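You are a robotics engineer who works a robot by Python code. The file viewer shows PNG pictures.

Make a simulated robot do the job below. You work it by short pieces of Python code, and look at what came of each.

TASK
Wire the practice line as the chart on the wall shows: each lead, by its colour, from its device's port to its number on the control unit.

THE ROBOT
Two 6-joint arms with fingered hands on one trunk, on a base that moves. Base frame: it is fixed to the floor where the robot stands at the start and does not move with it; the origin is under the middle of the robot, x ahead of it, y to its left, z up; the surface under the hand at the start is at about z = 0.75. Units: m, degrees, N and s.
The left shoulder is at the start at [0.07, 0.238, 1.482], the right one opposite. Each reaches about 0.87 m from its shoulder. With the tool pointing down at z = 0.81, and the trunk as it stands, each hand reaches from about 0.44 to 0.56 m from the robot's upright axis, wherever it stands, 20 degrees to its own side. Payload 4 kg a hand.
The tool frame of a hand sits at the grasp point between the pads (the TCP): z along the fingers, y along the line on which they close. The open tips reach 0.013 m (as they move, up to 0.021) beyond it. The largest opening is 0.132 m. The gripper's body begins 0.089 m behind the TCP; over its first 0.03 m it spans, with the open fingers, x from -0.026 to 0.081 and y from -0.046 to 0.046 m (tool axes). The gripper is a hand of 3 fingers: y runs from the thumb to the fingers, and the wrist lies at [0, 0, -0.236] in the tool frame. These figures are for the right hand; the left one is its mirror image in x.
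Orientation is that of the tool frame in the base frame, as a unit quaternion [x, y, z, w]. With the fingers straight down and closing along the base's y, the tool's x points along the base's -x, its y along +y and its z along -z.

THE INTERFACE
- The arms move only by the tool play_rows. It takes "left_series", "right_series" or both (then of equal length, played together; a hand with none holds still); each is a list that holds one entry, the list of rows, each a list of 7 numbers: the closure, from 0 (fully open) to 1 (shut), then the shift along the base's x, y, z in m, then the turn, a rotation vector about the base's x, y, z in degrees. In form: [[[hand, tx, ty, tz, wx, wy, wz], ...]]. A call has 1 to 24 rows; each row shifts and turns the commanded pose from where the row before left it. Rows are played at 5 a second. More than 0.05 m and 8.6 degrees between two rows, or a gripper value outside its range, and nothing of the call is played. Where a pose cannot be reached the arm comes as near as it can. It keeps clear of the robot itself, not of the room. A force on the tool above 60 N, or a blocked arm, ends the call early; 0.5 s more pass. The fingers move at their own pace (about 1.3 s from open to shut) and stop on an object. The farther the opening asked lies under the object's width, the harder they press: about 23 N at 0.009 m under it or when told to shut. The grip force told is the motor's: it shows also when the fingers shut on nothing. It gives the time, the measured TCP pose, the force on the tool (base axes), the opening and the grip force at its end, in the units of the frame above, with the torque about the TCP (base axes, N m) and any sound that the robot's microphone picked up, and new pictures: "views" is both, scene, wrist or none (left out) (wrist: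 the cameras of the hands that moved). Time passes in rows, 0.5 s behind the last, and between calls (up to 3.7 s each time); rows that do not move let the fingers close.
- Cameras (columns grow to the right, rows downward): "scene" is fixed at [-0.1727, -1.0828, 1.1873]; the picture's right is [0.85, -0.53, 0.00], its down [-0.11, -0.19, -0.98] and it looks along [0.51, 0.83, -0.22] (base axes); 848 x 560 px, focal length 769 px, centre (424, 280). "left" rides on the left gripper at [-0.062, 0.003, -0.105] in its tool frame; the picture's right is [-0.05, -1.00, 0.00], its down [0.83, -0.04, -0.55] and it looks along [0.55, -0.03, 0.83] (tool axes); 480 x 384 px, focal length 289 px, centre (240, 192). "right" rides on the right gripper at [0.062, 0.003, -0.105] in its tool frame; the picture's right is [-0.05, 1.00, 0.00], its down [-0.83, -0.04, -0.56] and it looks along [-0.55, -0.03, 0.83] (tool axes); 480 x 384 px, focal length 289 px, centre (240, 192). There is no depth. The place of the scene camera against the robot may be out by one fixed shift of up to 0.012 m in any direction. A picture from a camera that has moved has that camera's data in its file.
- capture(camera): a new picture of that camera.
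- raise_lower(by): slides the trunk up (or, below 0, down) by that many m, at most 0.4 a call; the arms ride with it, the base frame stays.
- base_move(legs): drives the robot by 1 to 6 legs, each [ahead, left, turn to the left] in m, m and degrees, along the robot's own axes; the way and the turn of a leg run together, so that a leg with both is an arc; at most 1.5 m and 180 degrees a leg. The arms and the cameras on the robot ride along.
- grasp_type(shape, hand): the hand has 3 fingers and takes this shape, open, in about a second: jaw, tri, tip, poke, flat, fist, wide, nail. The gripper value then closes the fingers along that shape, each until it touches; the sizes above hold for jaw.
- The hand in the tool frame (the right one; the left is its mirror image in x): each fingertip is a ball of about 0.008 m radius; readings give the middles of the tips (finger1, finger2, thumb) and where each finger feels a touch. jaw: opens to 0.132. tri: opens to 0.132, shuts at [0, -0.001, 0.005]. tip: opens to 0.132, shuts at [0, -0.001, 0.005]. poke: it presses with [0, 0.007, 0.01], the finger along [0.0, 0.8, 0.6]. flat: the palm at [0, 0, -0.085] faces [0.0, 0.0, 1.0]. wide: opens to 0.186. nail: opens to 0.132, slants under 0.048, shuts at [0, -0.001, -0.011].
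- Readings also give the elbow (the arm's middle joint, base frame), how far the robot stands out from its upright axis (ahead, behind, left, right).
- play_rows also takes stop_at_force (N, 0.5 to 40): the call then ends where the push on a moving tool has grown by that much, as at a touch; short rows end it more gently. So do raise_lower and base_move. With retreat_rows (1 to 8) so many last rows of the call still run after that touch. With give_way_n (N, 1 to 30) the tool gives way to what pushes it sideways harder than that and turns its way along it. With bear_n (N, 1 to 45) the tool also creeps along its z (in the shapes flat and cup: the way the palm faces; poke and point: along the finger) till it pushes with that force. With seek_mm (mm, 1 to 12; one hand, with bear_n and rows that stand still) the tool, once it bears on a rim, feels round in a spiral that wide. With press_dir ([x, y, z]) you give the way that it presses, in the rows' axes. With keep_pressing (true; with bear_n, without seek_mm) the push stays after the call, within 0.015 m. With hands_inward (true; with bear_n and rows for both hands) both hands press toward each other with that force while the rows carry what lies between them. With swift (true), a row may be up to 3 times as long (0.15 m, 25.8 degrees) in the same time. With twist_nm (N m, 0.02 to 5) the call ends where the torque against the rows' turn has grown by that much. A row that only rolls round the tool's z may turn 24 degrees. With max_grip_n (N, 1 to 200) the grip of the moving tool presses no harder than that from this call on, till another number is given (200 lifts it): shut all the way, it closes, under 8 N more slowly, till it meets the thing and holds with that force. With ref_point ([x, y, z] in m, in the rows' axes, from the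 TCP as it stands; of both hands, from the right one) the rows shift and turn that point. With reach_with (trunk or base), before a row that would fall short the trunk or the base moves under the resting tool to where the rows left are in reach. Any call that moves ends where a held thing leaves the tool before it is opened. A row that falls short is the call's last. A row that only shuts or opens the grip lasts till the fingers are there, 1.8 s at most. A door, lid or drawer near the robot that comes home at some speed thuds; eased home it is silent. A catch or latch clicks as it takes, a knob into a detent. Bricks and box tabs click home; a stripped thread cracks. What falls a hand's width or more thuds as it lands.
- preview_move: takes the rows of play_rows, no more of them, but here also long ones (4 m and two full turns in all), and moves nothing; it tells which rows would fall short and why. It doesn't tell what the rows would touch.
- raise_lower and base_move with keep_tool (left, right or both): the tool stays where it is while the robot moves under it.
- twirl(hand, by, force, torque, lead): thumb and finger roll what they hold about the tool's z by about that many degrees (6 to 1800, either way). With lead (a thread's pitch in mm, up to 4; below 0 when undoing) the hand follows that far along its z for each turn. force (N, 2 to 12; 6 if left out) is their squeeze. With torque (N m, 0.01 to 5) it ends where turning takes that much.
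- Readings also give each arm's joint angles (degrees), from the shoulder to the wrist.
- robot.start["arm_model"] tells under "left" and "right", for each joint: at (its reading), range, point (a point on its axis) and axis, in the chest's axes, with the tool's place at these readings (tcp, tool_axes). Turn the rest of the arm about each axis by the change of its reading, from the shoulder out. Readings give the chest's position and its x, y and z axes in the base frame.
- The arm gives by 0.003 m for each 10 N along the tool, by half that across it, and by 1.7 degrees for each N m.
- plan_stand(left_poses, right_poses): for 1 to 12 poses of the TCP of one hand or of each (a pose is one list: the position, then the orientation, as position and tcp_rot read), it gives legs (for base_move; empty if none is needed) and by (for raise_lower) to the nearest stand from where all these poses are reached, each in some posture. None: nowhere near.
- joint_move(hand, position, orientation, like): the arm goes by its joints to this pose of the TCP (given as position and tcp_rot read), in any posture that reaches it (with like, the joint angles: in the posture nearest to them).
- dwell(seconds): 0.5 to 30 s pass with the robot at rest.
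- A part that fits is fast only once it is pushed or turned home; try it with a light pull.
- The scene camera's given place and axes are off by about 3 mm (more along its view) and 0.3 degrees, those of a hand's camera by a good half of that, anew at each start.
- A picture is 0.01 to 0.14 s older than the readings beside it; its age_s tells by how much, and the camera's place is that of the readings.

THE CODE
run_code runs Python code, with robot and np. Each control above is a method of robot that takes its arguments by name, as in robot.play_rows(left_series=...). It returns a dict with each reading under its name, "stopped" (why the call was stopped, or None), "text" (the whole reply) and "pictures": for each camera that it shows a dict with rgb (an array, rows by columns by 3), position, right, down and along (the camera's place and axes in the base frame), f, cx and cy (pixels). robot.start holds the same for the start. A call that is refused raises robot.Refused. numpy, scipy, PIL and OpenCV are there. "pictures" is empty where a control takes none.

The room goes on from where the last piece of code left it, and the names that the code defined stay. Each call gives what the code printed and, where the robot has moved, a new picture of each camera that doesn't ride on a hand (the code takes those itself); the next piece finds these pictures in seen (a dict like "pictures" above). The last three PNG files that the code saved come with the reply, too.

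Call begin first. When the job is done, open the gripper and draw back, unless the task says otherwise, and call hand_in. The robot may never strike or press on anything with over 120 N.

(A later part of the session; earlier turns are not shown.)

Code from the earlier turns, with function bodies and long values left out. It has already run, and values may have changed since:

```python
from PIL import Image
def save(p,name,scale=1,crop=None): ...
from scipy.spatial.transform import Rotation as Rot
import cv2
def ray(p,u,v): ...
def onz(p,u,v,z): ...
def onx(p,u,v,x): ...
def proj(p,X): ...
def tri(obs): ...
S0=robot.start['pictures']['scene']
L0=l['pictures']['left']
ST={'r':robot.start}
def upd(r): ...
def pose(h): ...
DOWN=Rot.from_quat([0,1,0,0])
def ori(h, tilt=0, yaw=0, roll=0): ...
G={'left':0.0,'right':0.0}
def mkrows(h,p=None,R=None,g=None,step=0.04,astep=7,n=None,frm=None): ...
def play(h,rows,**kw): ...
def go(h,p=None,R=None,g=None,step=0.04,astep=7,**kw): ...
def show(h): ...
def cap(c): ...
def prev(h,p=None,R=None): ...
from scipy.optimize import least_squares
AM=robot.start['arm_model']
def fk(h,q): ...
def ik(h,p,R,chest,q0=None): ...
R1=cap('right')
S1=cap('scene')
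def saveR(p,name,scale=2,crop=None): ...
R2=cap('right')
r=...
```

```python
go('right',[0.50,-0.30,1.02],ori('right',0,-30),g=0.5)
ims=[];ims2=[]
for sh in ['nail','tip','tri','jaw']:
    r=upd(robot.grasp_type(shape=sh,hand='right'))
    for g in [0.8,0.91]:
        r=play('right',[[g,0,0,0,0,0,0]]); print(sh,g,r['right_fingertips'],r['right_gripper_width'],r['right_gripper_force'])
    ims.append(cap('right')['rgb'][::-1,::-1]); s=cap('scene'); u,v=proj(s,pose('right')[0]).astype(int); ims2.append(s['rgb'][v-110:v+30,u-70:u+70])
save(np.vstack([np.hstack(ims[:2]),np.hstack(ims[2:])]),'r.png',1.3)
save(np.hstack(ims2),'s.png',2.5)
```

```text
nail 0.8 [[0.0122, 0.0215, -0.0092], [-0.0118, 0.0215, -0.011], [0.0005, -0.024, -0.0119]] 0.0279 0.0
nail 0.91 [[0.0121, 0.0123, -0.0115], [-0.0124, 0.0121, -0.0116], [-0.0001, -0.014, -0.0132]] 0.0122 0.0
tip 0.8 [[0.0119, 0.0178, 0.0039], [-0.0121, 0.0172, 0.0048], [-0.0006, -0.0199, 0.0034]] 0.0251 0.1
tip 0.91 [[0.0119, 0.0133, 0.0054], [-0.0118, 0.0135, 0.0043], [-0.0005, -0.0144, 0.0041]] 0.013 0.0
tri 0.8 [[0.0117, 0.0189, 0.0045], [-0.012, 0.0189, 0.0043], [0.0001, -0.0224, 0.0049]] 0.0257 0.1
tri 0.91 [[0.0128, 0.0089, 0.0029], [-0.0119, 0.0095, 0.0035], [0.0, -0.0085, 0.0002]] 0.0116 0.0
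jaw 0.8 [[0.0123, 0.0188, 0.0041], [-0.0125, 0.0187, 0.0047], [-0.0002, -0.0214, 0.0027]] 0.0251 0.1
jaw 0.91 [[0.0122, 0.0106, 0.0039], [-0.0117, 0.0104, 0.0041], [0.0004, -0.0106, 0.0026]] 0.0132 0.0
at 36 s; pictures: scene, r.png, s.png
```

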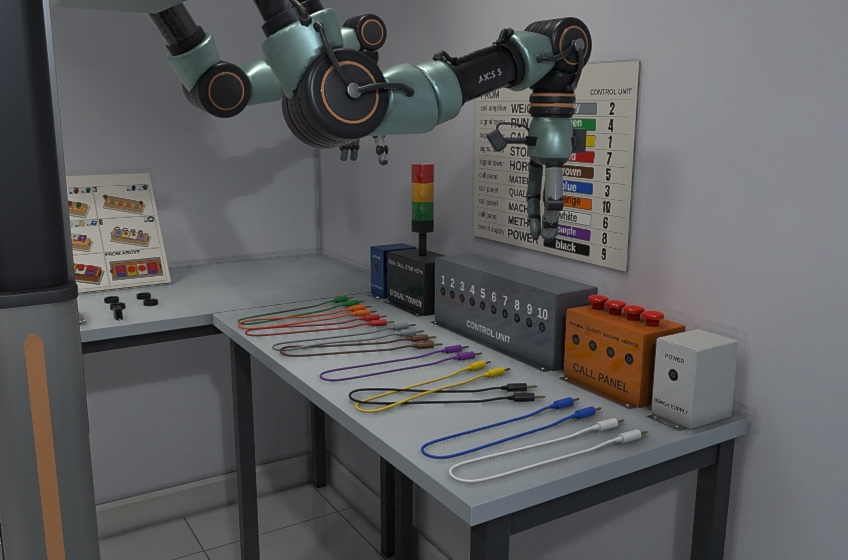

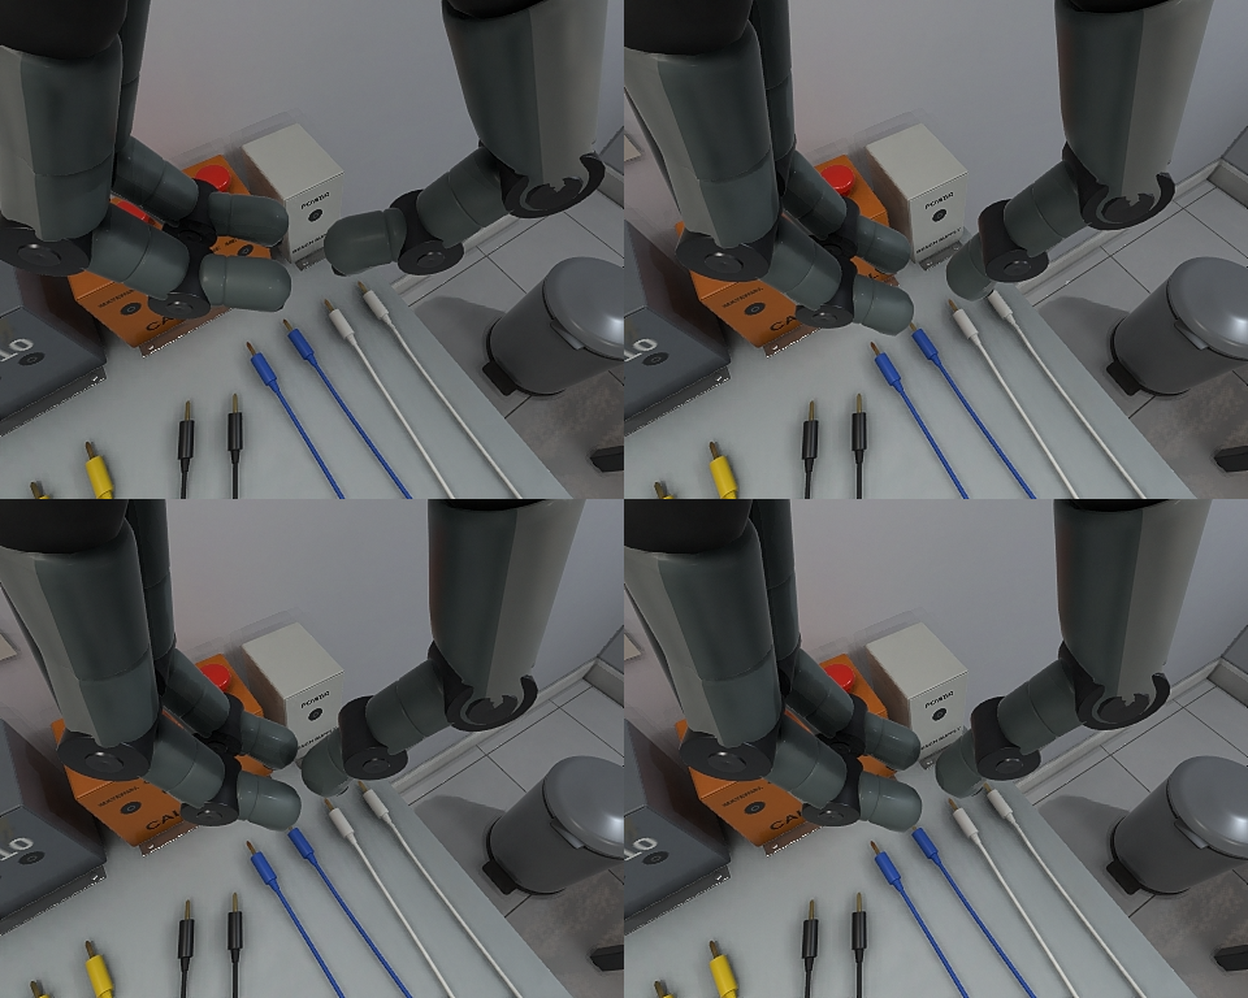

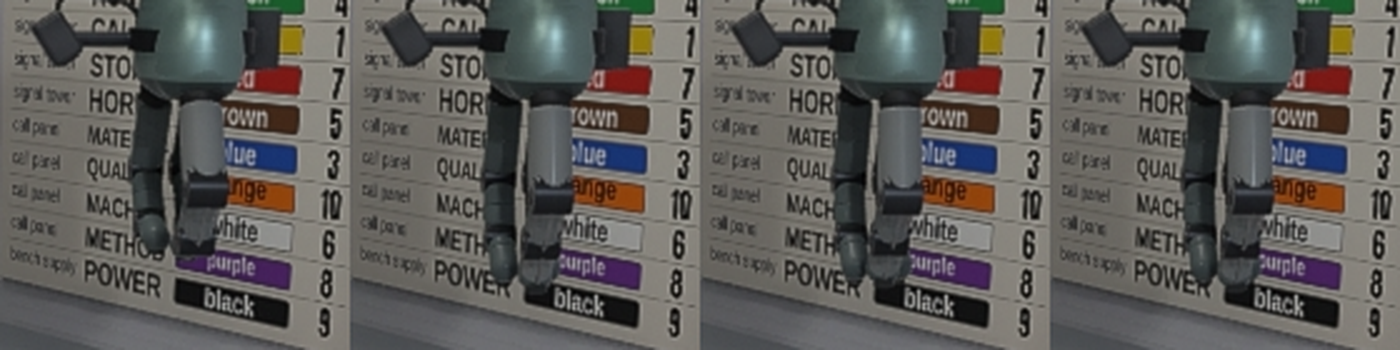

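```python
for cz in [1.34,1.30,1.26]:
    print('chest',cz)
    for x,z in [(0.45,0.755),(0.55,0.755),(0.64,0.825),(0.55,0.87),(0.45,0.87),(0.55,0.95),(0.45,0.95),(0.55,1.0)]:
        ok=[y for y in np.arange(-0.75,0.05,0.04) if ik('right',np.array([x,y,z]),ori('right',0),np.array([0.004,0,cz]))[1]<0.5]
        print('  ',x,z,(round(min(ok),2),round(max(ok),2)) if ok else None)
go('right',[0.42,-0.50,1.0],ori('right',0,55))
ims2=[]
for sh in ['nail','tip','jaw']:
    r=upd(robot.grasp_type(shape=sh,hand='right'))
    r=play('right',[[0.82,0,0,0,0,0,0]]); print(sh,r['right_fingertips'],r['right_gripper_width'],r['right_gripper_force'])
    s=cap('scene'); u,v=proj(s,pose('right')[0]).astype(int); ims2.append(s['rgb'][v-130:v+30,u-80:u+80])
save(np.hstack(ims2),'s.png',3)
print((pose('right')[0]-s['position'])@s['along'])
```

```text
chest 1.34
   0.45 0.755 (np.float64(-0.59), np.float64(-0.07))
   0.55 0.755 (np.float64(-0.47), np.float64(-0.03))
   0.64 0.825 (np.float64(-0.31), np.float64(-0.19))
   0.55 0.87 (np.float64(-0.55), np.float64(-0.07))
   0.45 0.87 (np.float64(-0.67), np.float64(-0.15))
   0.55 0.95 (np.float64(-0.63), np.float64(-0.11))
   0.45 0.95 (np.float64(-0.71), np.float64(-0.39))
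   0.55 1.0 (np.float64(-0.63), np.float64(-0.47))
chest 1.3
   0.45 0.755 (np.float64(-0.63), np.float64(-0.11))
   0.55 0.755 (np.float64(-0.51), np.float64(-0.03))
   0.64 0.825 (np.float64(-0.39), np.float64(-0.11))
   0.55 0.87 (np.float64(-0.59), np.float64(-0.07))
   0.45 0.87 (np.float64(-0.71), np.float64(-0.15))
   0.55 0.95 (np.float64(-0.63), np.float64(-0.43))
   0.45 0.95 (np.float64(-0.71), np.float64(-0.43))
   0.55 1.0 (np.float64(-0.63), np.float64(-0.51))
chest 1.26
   0.45 0.755 (np.float64(-0.67), np.float64(-0.11))
   0.55 0.755 (np.float64(-0.55), np.float64(-0.07))
   0.64 0.825 (np.float64(-0.43), np.float64(-0.03))
   0.55 0.87 (np.float64(-0.63), np.float64(-0.11))
   0.45 0.87 (np.float64(-0.71), np.float64(-0.39))
   0.55 0.95 (np.float64(-0.63), np.float64(-0.51))
   0.45 0.95 (np.float64(-0.71), np.float64(-0.47))
   0.55 1.0 (np.float64(-0.63), np.float64(-0.59))
nail [[0.0113, 0.0174, -0.0112], [-0.0118, 0.0183, -0.0114], [0.0001, -0.0197, -0.0131]] 0.0232 0.1
tip [[0.0125, 0.0197, 0.0056], [-0.0127, 0.0203, 0.0046], [0.0001, -0.0214, 0.0039]] 0.0234 0.0
jaw [[0.0115, 0.0187, 0.0047], [-0.0119, 0.0177, 0.0046], [-0.0007, -0.0211, 0.0031]] 0.0233 0.1
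0.83029709
at 50 s; pictures: scene, s.png
```

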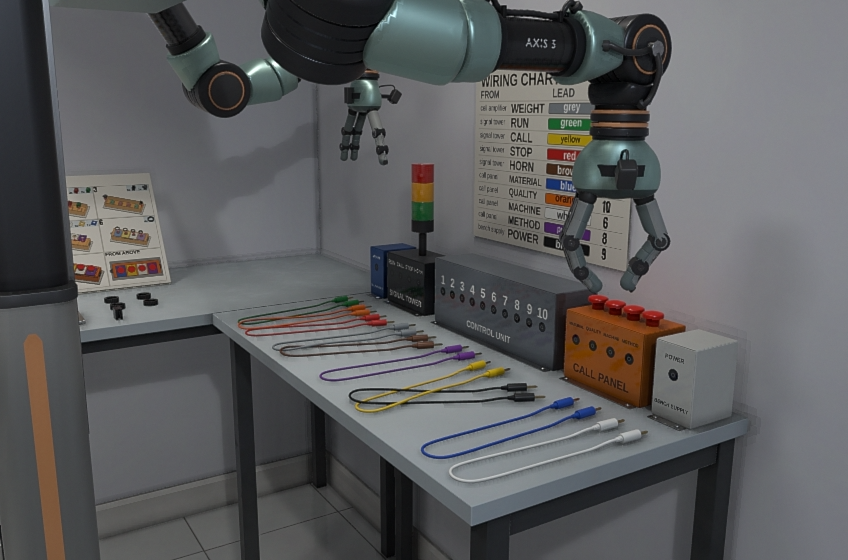

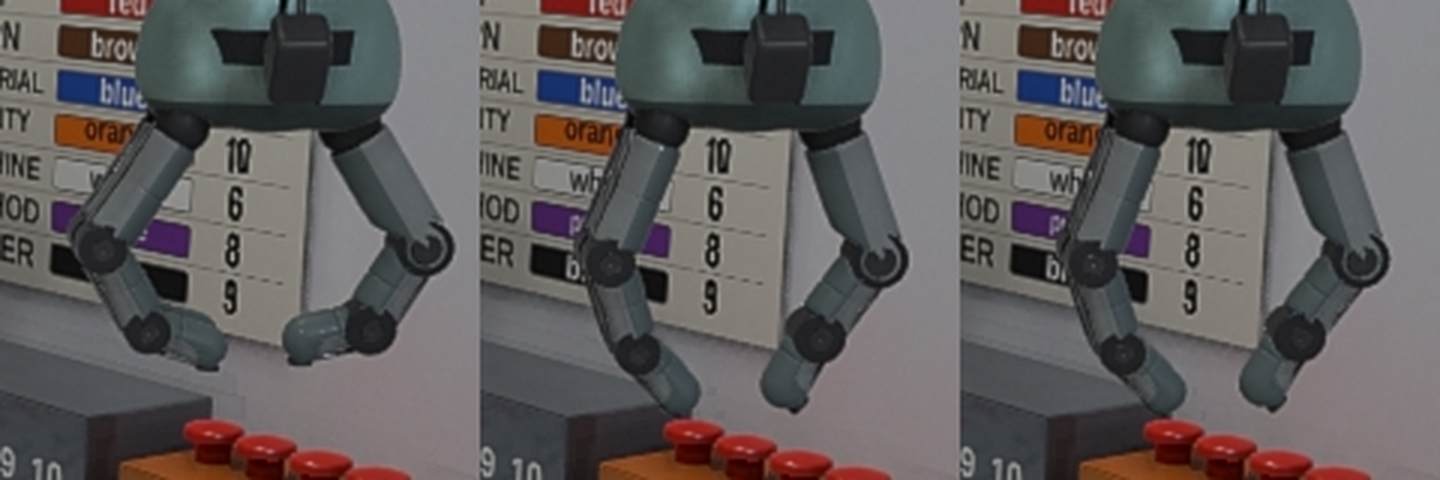

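```python
go('right',[0.52,-0.30,1.06],ori('right',0,0),g=0.6)
go('left',[0.52,0.31,1.06],Rot.from_euler('z',-90,degrees=True)*DOWN,g=0.6)
go('left',[0.52,0.31,1.06],ori('left',0,0),g=0.6)
show('left');show('right')
r=upd(robot.raise_lower(by=-0.17)); show('left');show('right'); print(r['chest position'])
L1=cap('left');R1=cap('right')
saveR(L1,'l.png',2.5);saveR(R1,'r.png',2.5)
```

```text
OFF right [ 0.5159 -0.2989  1.0602] 0.0042 0.2
OFF left [0.5171 0.3092 1.0603] 0.003 0.5
left p [0.5219 0.3108 1.0595] F [0.4, -0.8, -1.0] T [0.01, -0.02, 0.0] w 0.0529 gf 0.0 J [22.3, 12.3, 0.0, 90.5, 12.7, -112.7, -90.0]
right p [ 0.516  -0.2993  1.0599] F [-0.3, -0.7, 0.1] T [0.01, 0.0, 0.01] w 0.0519 gf 0.0 J [21.2, 10.9, 0.0, 92.5, 11.2, -113.5, -89.5]
left p [0.522  0.3107 0.8908] F [-0.2, -0.3, 0.9] T [0.0, -0.02, 0.02] w 0.0529 gf 0.0 J [22.4, 12.2, 0.0, 90.3, 12.6, -112.7, -89.8]
right p [ 0.5153 -0.3002  0.8909] F [-0.4, 0.0, 1.1] T [0.01, 0.03, 0.01] w 0.0519 gf 0.0 J [21.3, 10.9, 0.0, 92.3, 11.2, -113.4, -89.6]
[0.0041, -0.0001, 1.3113]
at 61 s; pictures: scene, l.png, r.png
```

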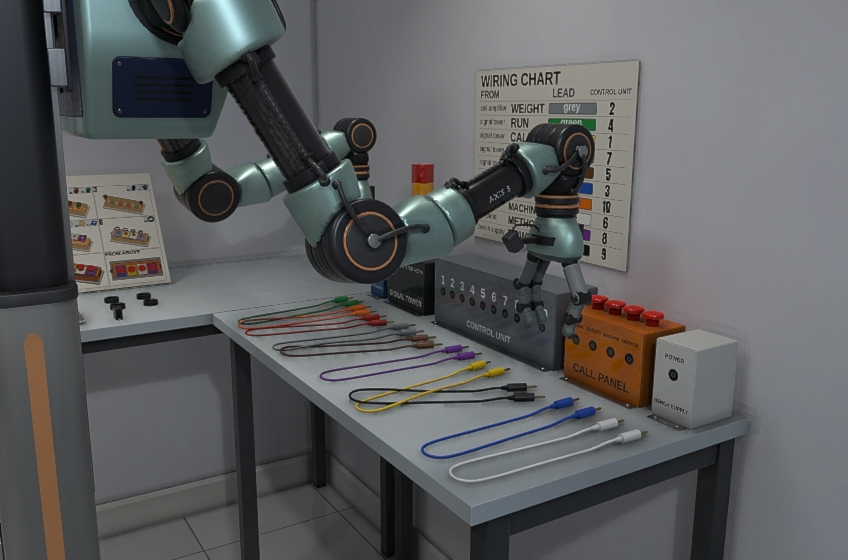

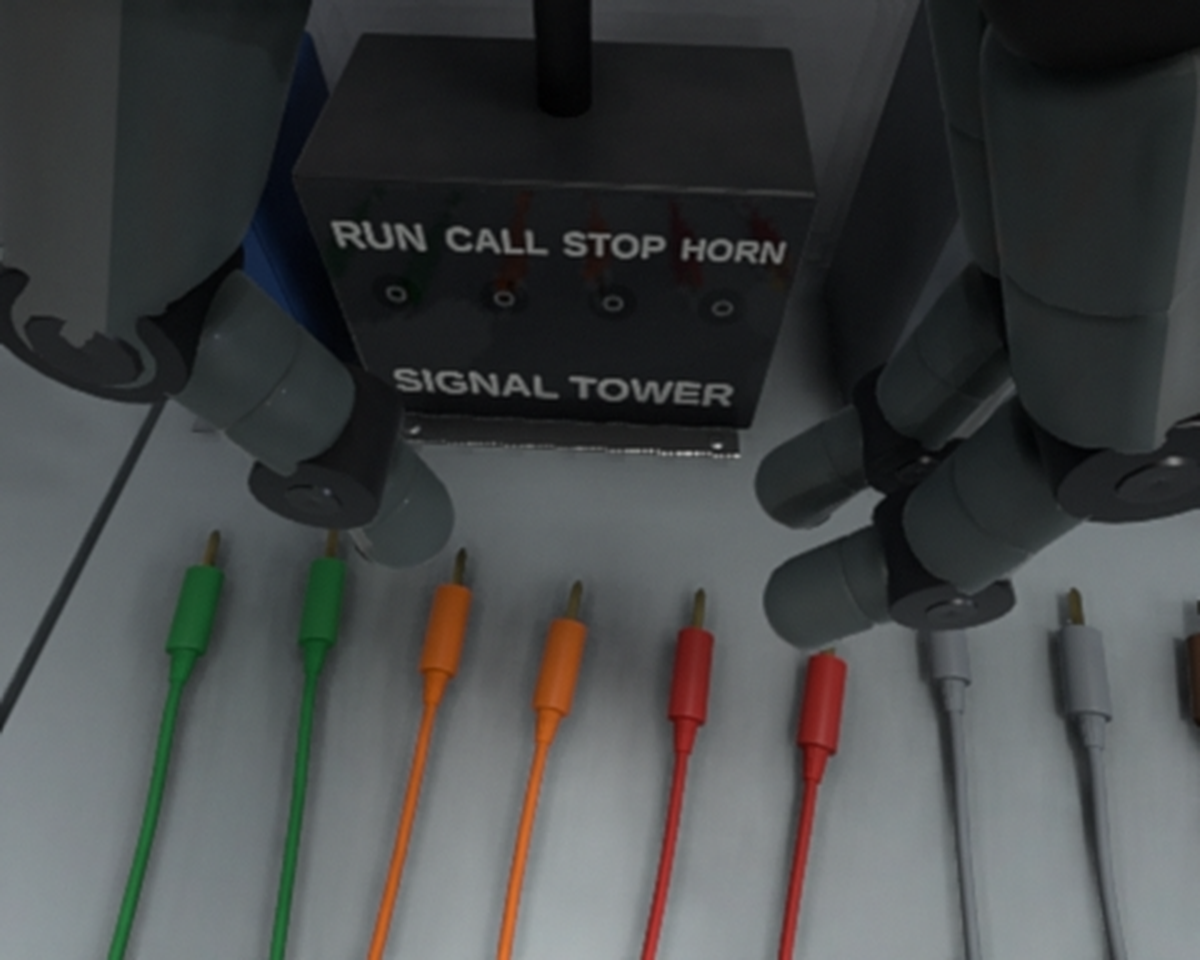

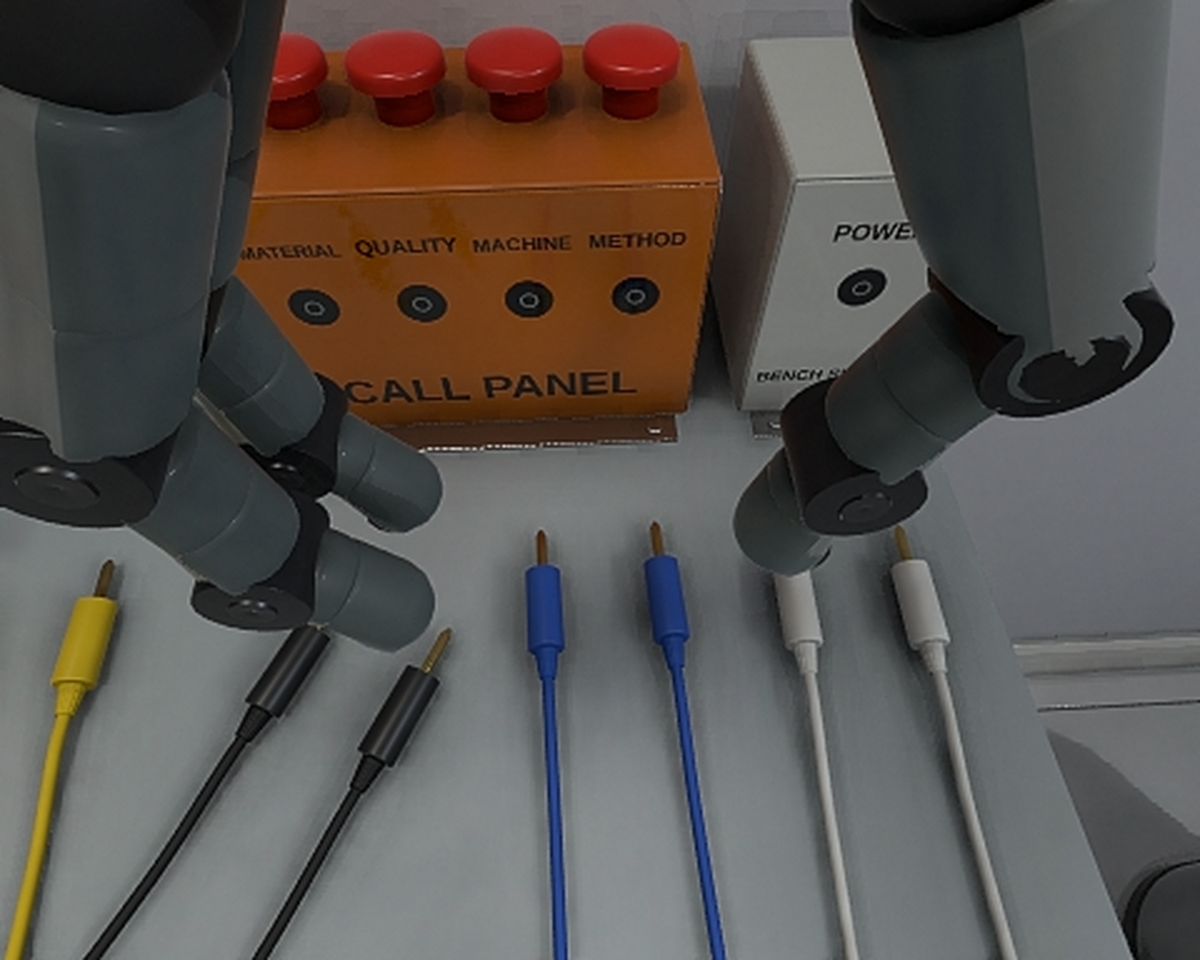

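```python
PICS={'left':[],'right':[]}
def still(h,n=2,g=None):
    return play(h,[[G[h] if g is None else g,0,0,0,0,0,0]]*n)
def shot(h):
    still(h,1)
    p=cap(h); p['tcp'],p['R']=pose(h); p['hand']=h; return p
def go2(pl,Rl,pr,Rr,gl=None,gr=None,**kw):
    n=max(len(mkrows('left',pl,Rl)),len(mkrows('right',pr,Rr)))
    a=mkrows('left',pl,Rl,gl,n=n);b=mkrows('right',pr,Rr,gr,n=n)
    r=upd(robot.play_rows(left_series=[a],right_series=[b],**kw)); G['left']=a[-1][0];G['right']=b[-1][0]
    if r['stopped']: print('STOPPED',r['stopped'])
    return r
plan=[((0.53,0.33,0.88),0,0),((0.59,0.42,0.85),0,10),((0.60,0.33,0.84),15,0),((0.58,0.25,0.85),20,-25),((0.58,0.14,0.85),10,0),((0.56,0.14,0.86),20,-28),((0.57,0.22,0.87),20,25)]
for (x,y,z),t,yw in plan:
    go2([x,y,z],ori('left',t,yw),[x,-y,z],ori('right',t,-yw),0.25,0.25)
    for h in ['left','right']: PICS[h].append(shot(h))
    print(pose('left')[0],pose('right')[0])
for h in ['left','right']:
    ims=[p['rgb'][::-1,::-1] for p in PICS[h]]+[np.zeros((384,480,3),np.uint8)]*2
    save(np.vstack([np.hstack(ims[i:i+3]) for i in (0,3,6)]),h+'.png',1)
```

```text
[0.5289 0.3289 0.8804] [ 0.5305 -0.3309  0.8791]
[0.5914 0.4209 0.8465] [ 0.5894 -0.4186  0.851 ]
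[0.601  0.328  0.8418] [ 0.5988 -0.3283  0.8391]
[0.5785 0.2529 0.8501] [ 0.581  -0.2519  0.8482]
[0.5792 0.1605 0.8502] [ 0.5811 -0.1593  0.8513]
[0.5779 0.1599 0.8511] [ 0.5811 -0.1593  0.8512]
[0.5781 0.1623 0.8523] [ 0.5811 -0.1593  0.8512]
at 74 s; pictures: scene, left.png, right.png
```

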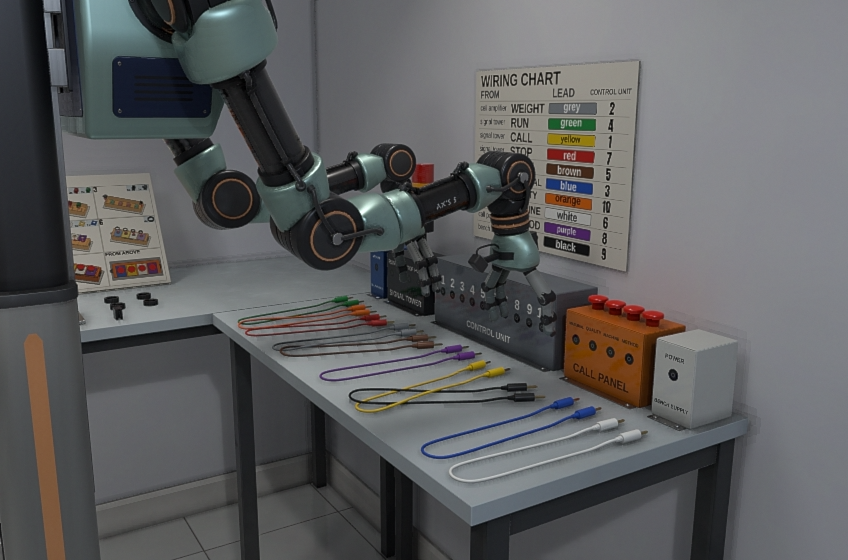

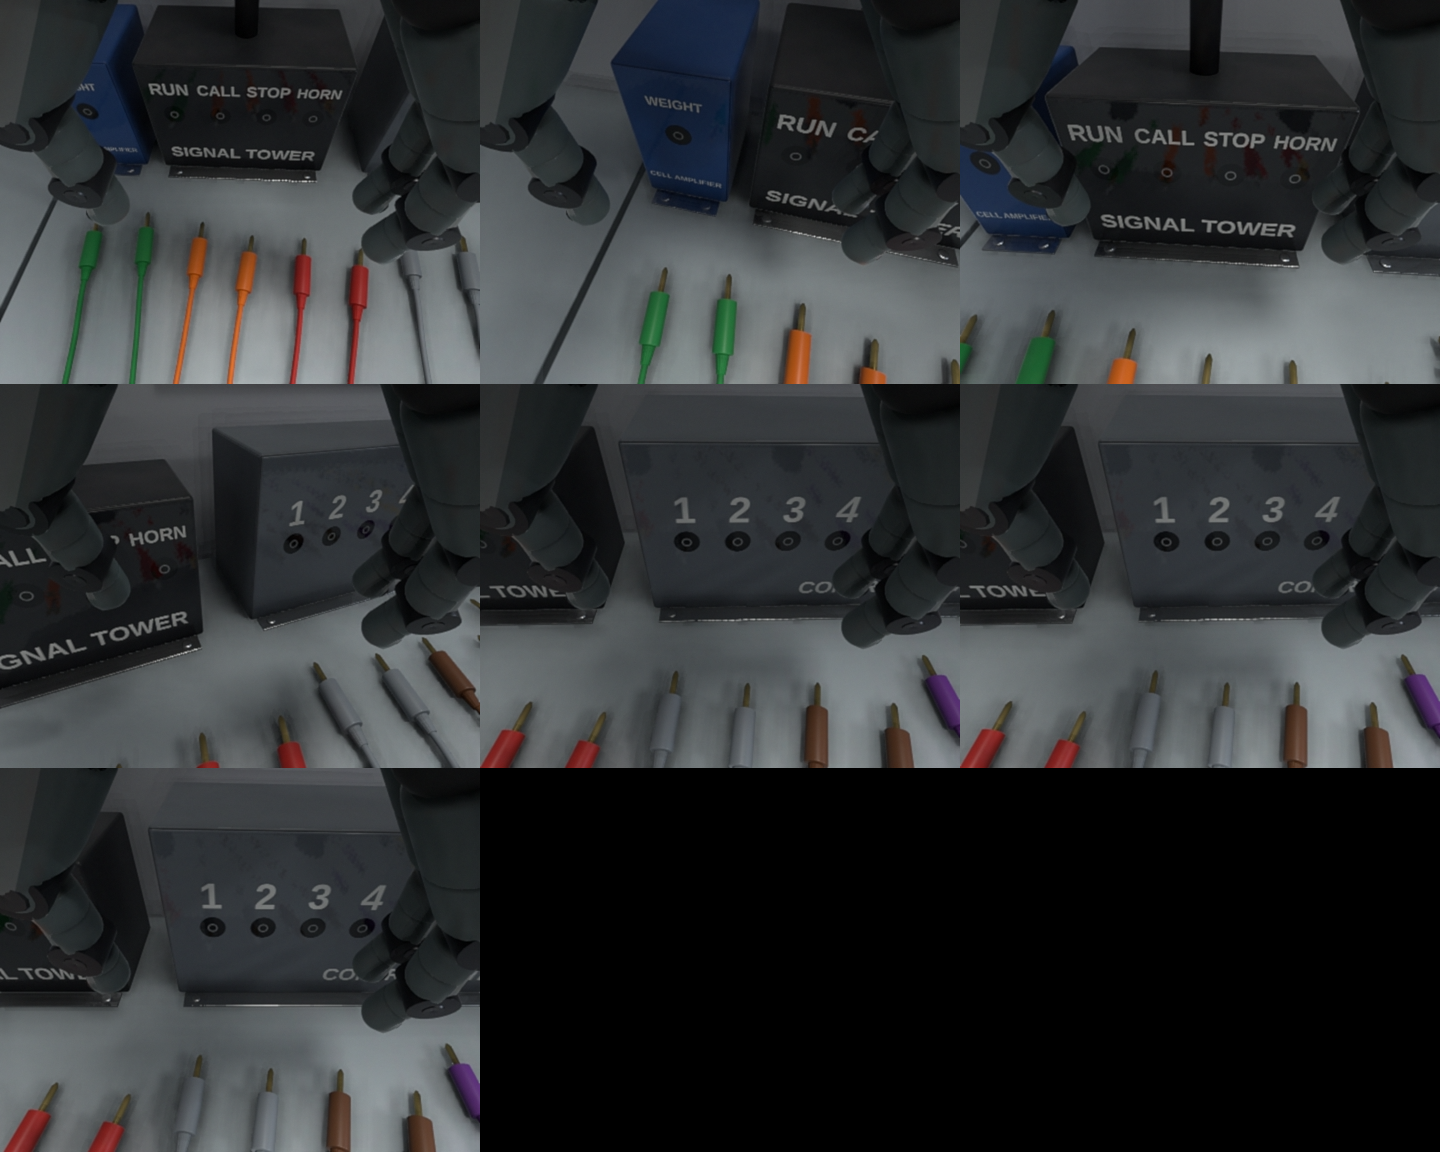

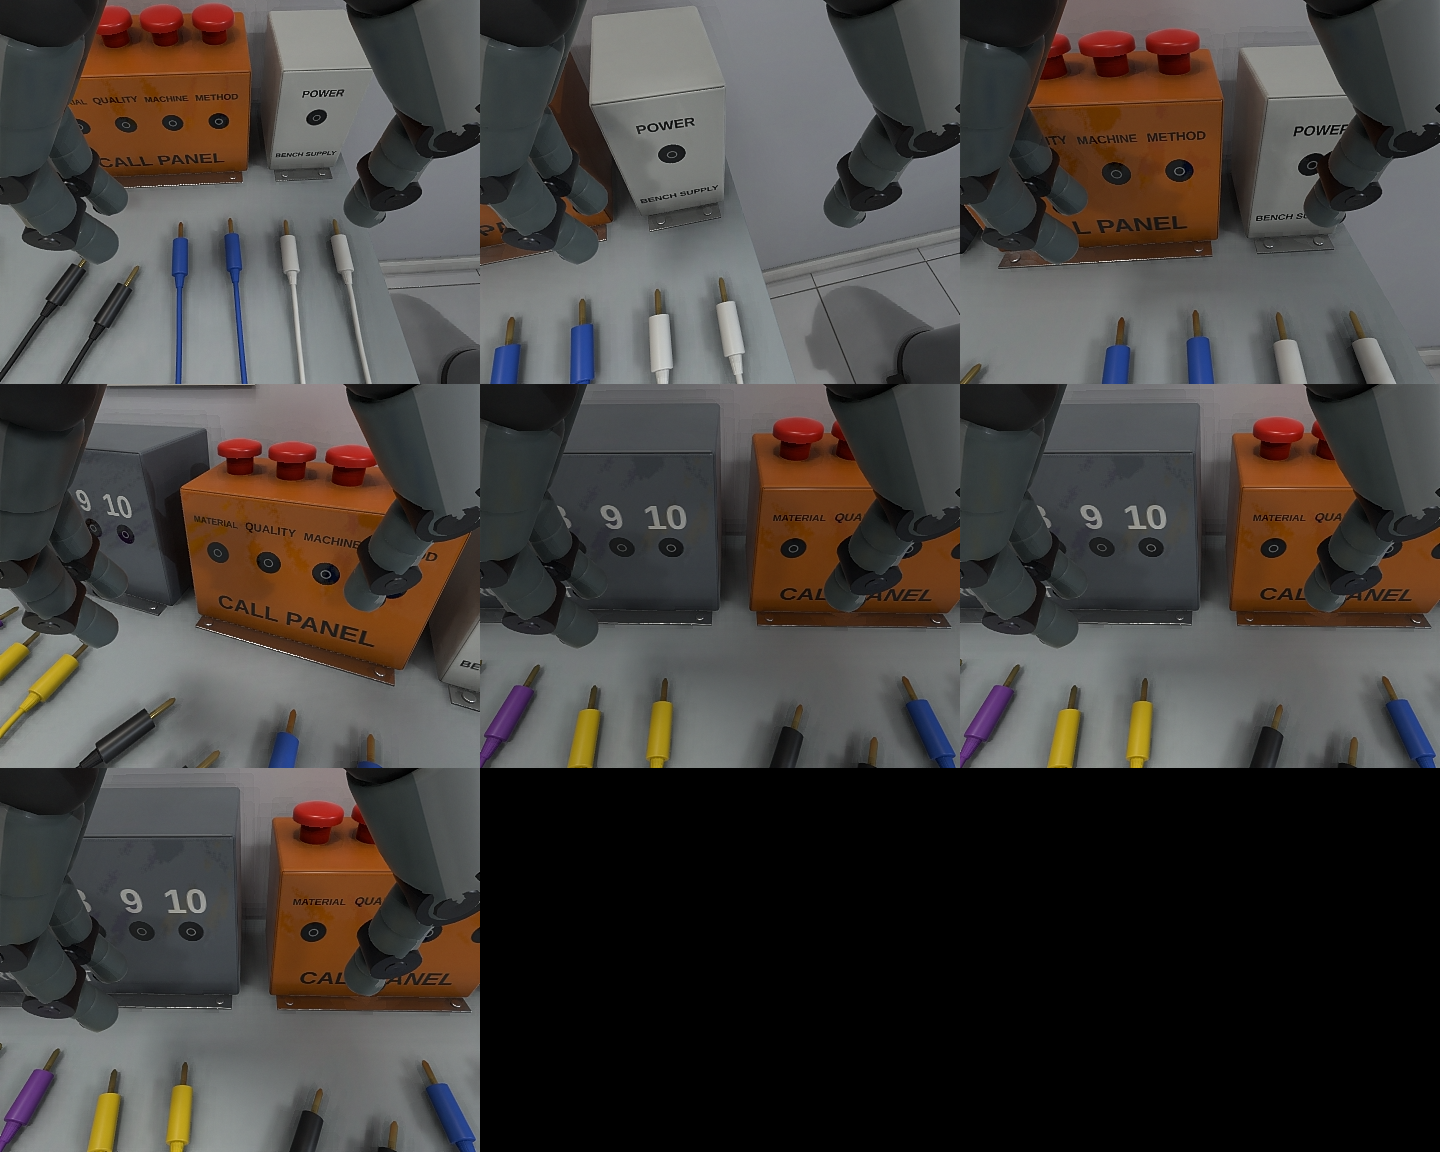

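```python
print(ST['r']['text'][:600])
from scipy.ndimage import map_coordinates, gaussian_filter
def projN(p,X):
    d=X-p['position']; z=d@p['along']
    return p['cx']+p['f']*(d@p['right'])/z,p['cy']+p['f']*(d@p['down'])/z
def rect(p,c,a,b,na,nb,res):
    # image columns along a, rows along b, centred on c
    i=(np.arange(na)-(na-1)/2)*res; j=(np.arange(nb)-(nb-1)/2)*res
    X=np.array(c)+i[None,:,None]*np.array(a)+j[:,None,None]*np.array(b)
    u,v=projN(p,X)
    return cv2.remap(p['rgb'],(u-0.5).astype(np.float32),(v-0.5).astype(np.float32),cv2.INTER_CUBIC)
rows=[]
for h in ['left','right']:
    for p in PICS[h][:5]:
        rows.append(rect(p,[0.652,0.27 if h=='left' else -0.22,0.825],[0,-1,0],[0,0,-1],1300,100,0.0004))
save(np.vstack(rows),'a.png')
```

```text
time: 73.5
left_position: [0.5781, 0.1623, 0.8523]
left_tcp_rot: [0.994, -0.035, 0.107, 0.008]
left_ft_force: [-0.6, 0.1, 0.1]
left_mean force: [0.37, -0.39, -0.09]
left_torque: [-0.02, 0.0, 0.01]
left_gripper_width: 0.097
left_gripper_force: 0.2
left_shape: jaw
left_fingertips: [[-0.012, 0.0564, 0.0045], [0.0118, 0.0562, 0.0049], [-0.0005, -0.0588, 0.0038]]
left_joint angles: [21.4, -10.5, 0.0, 83.9, -9.1, -92.9, -92.7]
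left_elbow: [0.2117, 0.1779, 1.028]
right_position: [0.5811, -0.1593, 0.8512]
right_tcp_rot: [-0.039, 0.994, 0.006, 0.102]
right_ft_force: [-0.2, -0.3, 0.2]
right_mean force:
at 74 s; pictures: a.png
```

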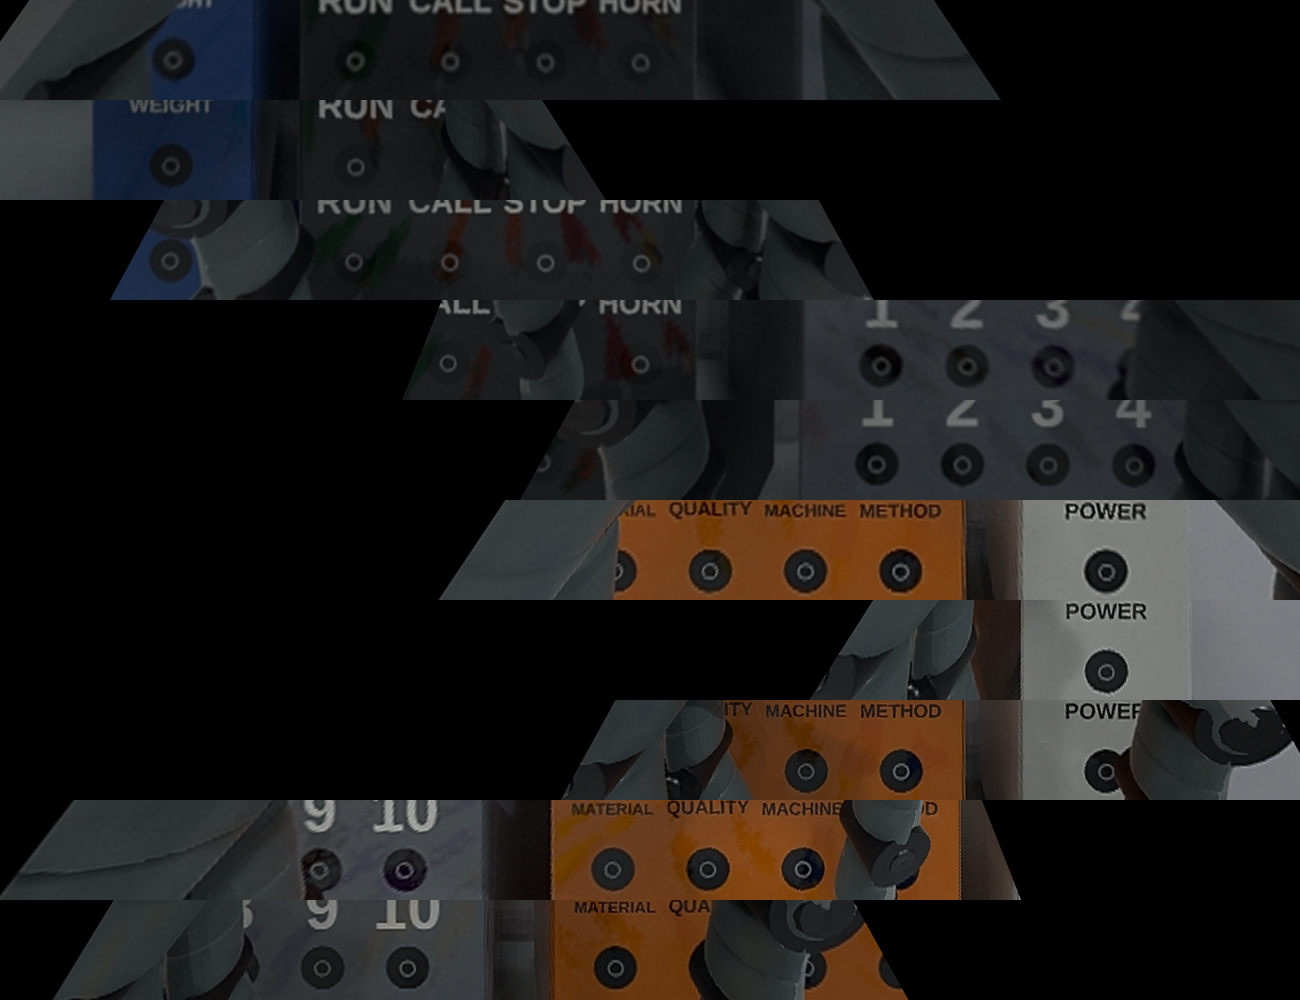

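```python
PORT={'WEIGHT':0.461,'RUN':0.388,'CALL':0.350,'STOP':0.312,'HORN':0.274,'MATERIAL':-0.206,'QUALITY':-0.244,'MACHINE':-0.282,'METHOD':-0.320,'POWER':-0.402}
for i in range(10): PORT[str(i+1)]=0.180-0.034*i
PORT={k:np.array([0.652,v,0.818]) for k,v in PORT.items()}
res=0.0002
ii=(np.arange(51)-25)*res; rr=np.hypot(*np.meshgrid(ii,ii))
TPL=np.exp(-((rr-0.0028)/0.0007)**2).astype(np.float32)
def findring(p,c,win=0.006):
    n=int(2*win/res)+51
    im=rect(p,c,[0,-1,0],[0,0,-1],n,n,res)
    if (im.sum(2)==0).mean()>0.05: return None,0
    g=im.astype(np.float32).mean(2)
    m=cv2.matchTemplate(g,TPL,cv2.TM_CCOEFF_NORMED)
    j,i=np.unravel_index(m.argmax(),m.shape); s=m.max()
    if not(0<i<m.shape[1]-1 and 0<j<m.shape[0]-1): return None,0
    di=0.5*(m[j,i-1]-m[j,i+1])/(m[j,i-1]-2*m[j,i]+m[j,i+1]); dj=0.5*(m[j-1,i]-m[j+1,i])/(m[j-1,i]-2*m[j,i]+m[j+1,i])
    X=np.array(c)+np.array([0,-(i+di-(m.shape[1]-1)/2)*res,-(j+dj-(m.shape[0]-1)/2)*res])
    return X,s
L1['hand']='left';R1['hand']='right'
PICS['left'].append(L1);PICS['right'].append(R1)
OBS=[]
for h in PICS:
    for n,p in enumerate(PICS[h]):
        o=[]
        for k,c in PORT.items():
            if (c-p['position'])@p['along']<0.05: continue
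            X,s=findring(p,c)
            if s>0.72: OBS.append((h,n,k,proj(p,X))); o.append(f"{k}:{X[1]*1000:.1f},{X[2]*1000:.1f}({s:.2f})")
        print(h,n,' '.join(o))
```

```text
left 0 WEIGHT:460.8,820.9(0.91) RUN:387.8,820.4(0.91) CALL:349.8,820.3(0.92) STOP:311.7,819.9(0.93) HORN:273.7,819.8(0.94)
left 1 WEIGHT:461.6,818.5(0.95) RUN:387.6,818.1(0.97)
left 2 WEIGHT:461.9,820.5(0.97) RUN:388.4,820.2(0.92) CALL:350.0,819.9(0.94) STOP:311.7,819.7(0.98) HORN:273.3,819.6(0.97)
left 3 CALL:350.7,819.6(0.97) HORN:273.7,819.2(0.95) 1:177.4,818.4(0.86) 2:143.0,818.3(0.88) 3:108.3,818.1(0.83)
left 4 1:179.3,819.1(0.95) 2:145.0,818.9(0.95) 3:110.6,818.7(0.96) 4:76.3,818.5(0.90)
left 5 1:179.2,819.1(0.95) 2:144.9,818.9(0.95) 3:110.6,818.7(0.96) 4:76.3,818.5(0.88)
left 6 1:180.2,818.4(0.95) 2:145.9,818.2(0.95) 3:111.6,818.0(0.97) 4:77.3,817.8(0.88)
left 7 RUN:387.8,818.0(0.90) CALL:349.4,817.8(0.91) STOP:310.8,817.6(0.90) HORN:272.3,817.3(0.91)
right 0 QUALITY:-244.0,816.4(0.94) MACHINE:-282.2,816.3(0.94) METHOD:-320.3,816.1(0.94) POWER:-402.6,816.1(0.95)
right 1 POWER:-402.6,816.0(0.93)
right 2 MACHINE:-282.5,816.3(0.89) METHOD:-320.5,816.3(0.90) POWER:-402.6,816.2(0.91)
right 3 MATERIAL:-205.1,817.0(0.93) QUALITY:-243.2,817.1(0.91) MACHINE:-281.2,817.2(0.89) 9:-87.7,816.7(0.87) 10:-121.8,816.8(0.89)
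right 4 MATERIAL:-206.3,817.7(0.94) 9:-89.0,817.6(0.94) 10:-123.1,817.5(0.93)
right 5 MATERIAL:-206.3,817.6(0.94) 9:-88.9,817.6(0.93) 10:-123.1,817.5(0.93)
right 6 MATERIAL:-206.4,817.6(0.94) 9:-89.0,817.6(0.94) 10:-123.2,817.5(0.94)
right 7 MATERIAL:-207.1,815.8(0.94) QUALITY:-245.2,815.8(0.94) MACHINE:-283.4,815.9(0.94) METHOD:-321.7,815.9(0.92) POWER:-404.0,816.0(0.94)
at 74 s; pictures: none, as the robot has not moved
```

```python
CAL={'left':np.zeros(6),'right':np.zeros(6)}
def corr(p,c):
    M=np.array([p['right'],p['down'],p['along']]).T
    M2=M@Rot.from_rotvec(c[:3]).as_matrix()
    q=dict(p); q['position']=p['position']+M@c[3:]; q['right'],q['down'],q['along']=M2.T
    return q
GR={'WEIGHT':(0,0),'RUN':(1,0),'CALL':(1,-.038),'STOP':(1,-.076),'HORN':(1,-.114),'MATERIAL':(3,0),'QUALITY':(3,-.038),'MACHINE':(3,-.076),'METHOD':(3,-.114),'POWER':(4,0)}
for i in range(10): GR[str(i+1)]=(2,-0.034*i)
def bundle(verbose=True):
    keys=sorted(set((h,n) for h,n,_,_ in OBS))
    def ports(x): return {k:np.array([x[0],x[2+g]+d,x[1]]) for k,(g,d) in GR.items()}
    def f(x):
        P=ports(x); cal={'left':x[7:13],'right':x[13:19]}; out=[]
        pp={k:corr(corr(PICS[k[0]][k[1]],cal[k[0]]),x[19+6*i:25+6*i]) for i,k in enumerate(keys)}
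        for h,n,k,uv in OBS: out+=list((proj(pp[(h,n)],P[k])-uv)/0.25)
        s=np.r_[[np.radians(0.2)]*3,[0.002]*3]; out+=list(cal['left']/s)+list(cal['right']/s)
        s=np.r_[[np.radians(0.1)]*3,[0.0005]*3]
        for i in range(len(keys)): out+=list(x[19+6*i:25+6*i]/s)
        return np.array(out)
    x0=np.r_[0.652,0.818,0.461,0.388,0.18,-0.206,-0.402,np.zeros(12+6*len(keys))]
    s=least_squares(f,x0,x_scale=1e-3)
    cov=np.linalg.inv(s.jac.T@s.jac); sd=np.sqrt(np.diag(cov))
    x=s.x; CAL['left']=x[7:13];CAL['right']=x[13:19]; PORT.update(ports(x))
    if verbose:
        print('rms',np.sqrt((s.fun[:2*len(OBS)]**2).mean())*0.25); print(x[:7],sd[:7])
        for h,o in (('left',7),('right',13)): print(h,np.degrees(x[o:o+3]),x[o+3:o+6]*1000,'sd',np.degrees(sd[o:o+3]),sd[o+3:o+6]*1000)
        e=x[19:].reshape(-1,6); print('pic noise',np.degrees(e[:,:3].std(0)),e[:,3:].std(0)*1000)
bundle()
```

```text
rms 0.05818025094115722
[ 0.65    0.82    0.4634  0.3902  0.1817 -0.2074 -0.4032] [0.0007 0.001  0.0009 0.0008 0.0009 0.0009 0.001 ]
left [-0.0597 -0.032  -0.2504] [ 2.4135 -0.6189 -0.2904] sd [0.1542 0.1058 0.0512] [0.8892 0.9968 0.8345]
right [-0.1019  0.0559 -0.0051] [-1.1154  0.4169 -2.9079] sd [0.1581 0.126  0.0539] [1.009  1.0092 0.8653]
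pic noise [0.0463 0.0409 0.0234] [0.2358 0.3216 0.2426]
at 74 s; pictures: none, as the robot has not moved
```

```python
from PIL import ImageDraw
def C(p): return corr(p,CAL[p['hand']]) if 'hand' in p else p
def top(p,c,wy,wx,res=0.0003,z=0.756,grid=0.01,gain=1.0):
    # top view: up = +x, left = +y
    na,nb=int(wy/res),int(wx/res)
    im=rect(C(p),[c[0],c[1],z],[0,-1,0],[-1,0,0],na,nb,res)
    im=Image.fromarray(np.clip(im*gain,0,255).astype(np.uint8)); d=ImageDraw.Draw(im)
    if grid:
        for y in np.arange(np.ceil((c[1]-wy/2)/grid),np.floor((c[1]+wy/2)/grid)+1)*grid:
            u=(c[1]-y)/res+(na-1)/2; d.line([u,0,u,8],fill=(255,255,0)); d.text((u-10,10),f"{y*1000:.0f}",fill=(255,255,0))
            for x in np.arange(np.ceil((c[0]-wx/2)/grid),np.floor((c[0]+wx/2)/grid)+1)*grid:
                v=(c[0]-x)/res+(nb-1)/2; d.ellipse([u-1,v-1,u+1,v+1],fill=(255,0,255))
        for x in np.arange(np.ceil((c[0]-wx/2)/grid),np.floor((c[0]+wx/2)/grid)+1)*grid:
            v=(c[0]-x)/res+(nb-1)/2; d.line([0,v,8,v],fill=(255,255,0)); d.text((10,v-5),f"{x*1000:.0f}",fill=(255,255,0))
    return np.array(im)
save(np.vstack([top(PICS['right'][i],[0.56,-0.355],0.2,0.09,0.00015) for i in (0,1)]),'a.png')
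```

```text
at 74 s; pictures: a.png
```

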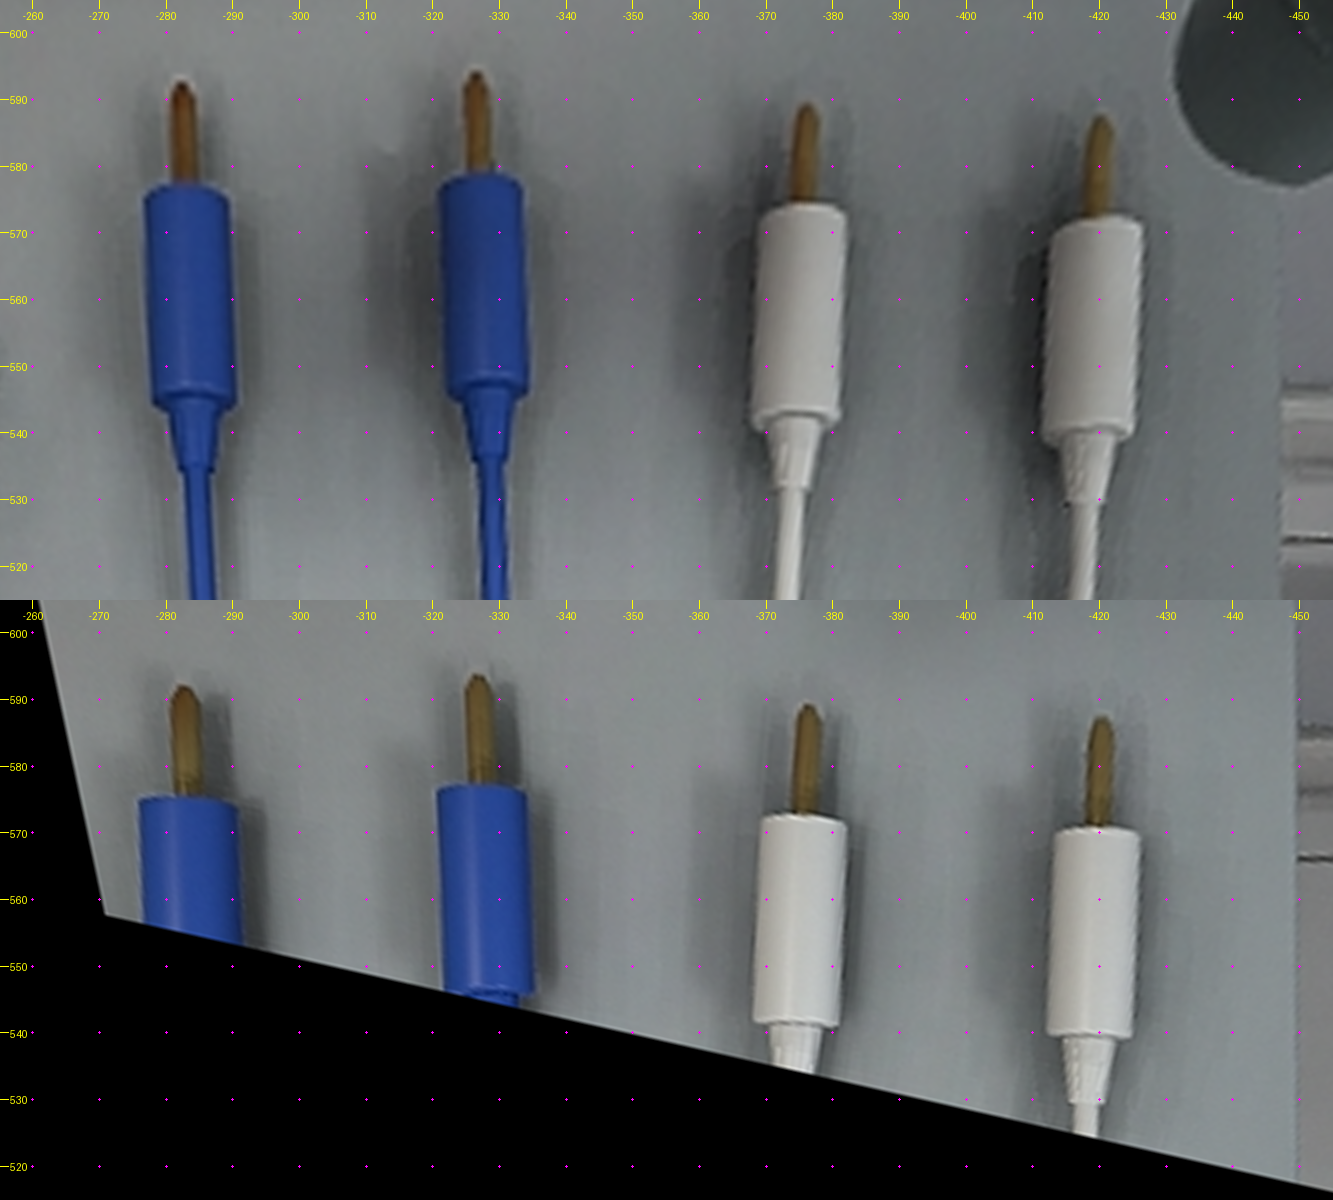

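```python
def uvR(u,v,s=1): return 480-u/s,384-v/s
LL=[C(p) for p in PICS['left']]; RR=[C(p) for p in PICS['right']]
print('tower top edge',onx(LL[7],*uvR(560,183,2.5),0.65),'ctrl top',onx(LL[4],*uvR(270,58),0.65),'call top',onx(RR[7],*uvR(500,190,2.5),0.65))
zt=onx(LL[7],*uvR(560,183,2.5),0.65)[2]
print('mast foot front',onz(LL[7],*uvR(564,117,2.5),zt),onz(LL[7],*uvR(538,98,2.5),zt),onz(LL[7],*uvR(591,100,2.5),zt))
for u,v in [(412,166),(434,166),(412,230),(434,230)]: print(onx(S0,u,v,0.695))
save(np.vstack([top(PICS['left'][7],[0.52,0.32],0.4,0.2,0.0004,grid=0.02,gain=1.4),top(PICS['right'][7],[0.52,-0.29],0.4,0.2,0.0004,grid=0.02)]),'a.png')
save(top(L0,[0.45,0.22],0.62,0.36,0.0005,grid=0.02,gain=1.3),'b.png')
```

```text
tower top edge [0.65   0.3302 0.8652] ctrl top [0.65   0.1452 0.8845] call top [ 0.65   -0.2791  0.8644]
mast foot front [0.6855 0.3319 0.8652] [0.6963 0.3415 0.8652] [0.6963 0.3238 0.8652]
[0.695  0.3731 1.0628]
[0.695  0.2834 1.0684]
[0.695  0.374  0.9214]
[0.695  0.2827 0.9336]
at 74 s; pictures: a.png, b.png
```

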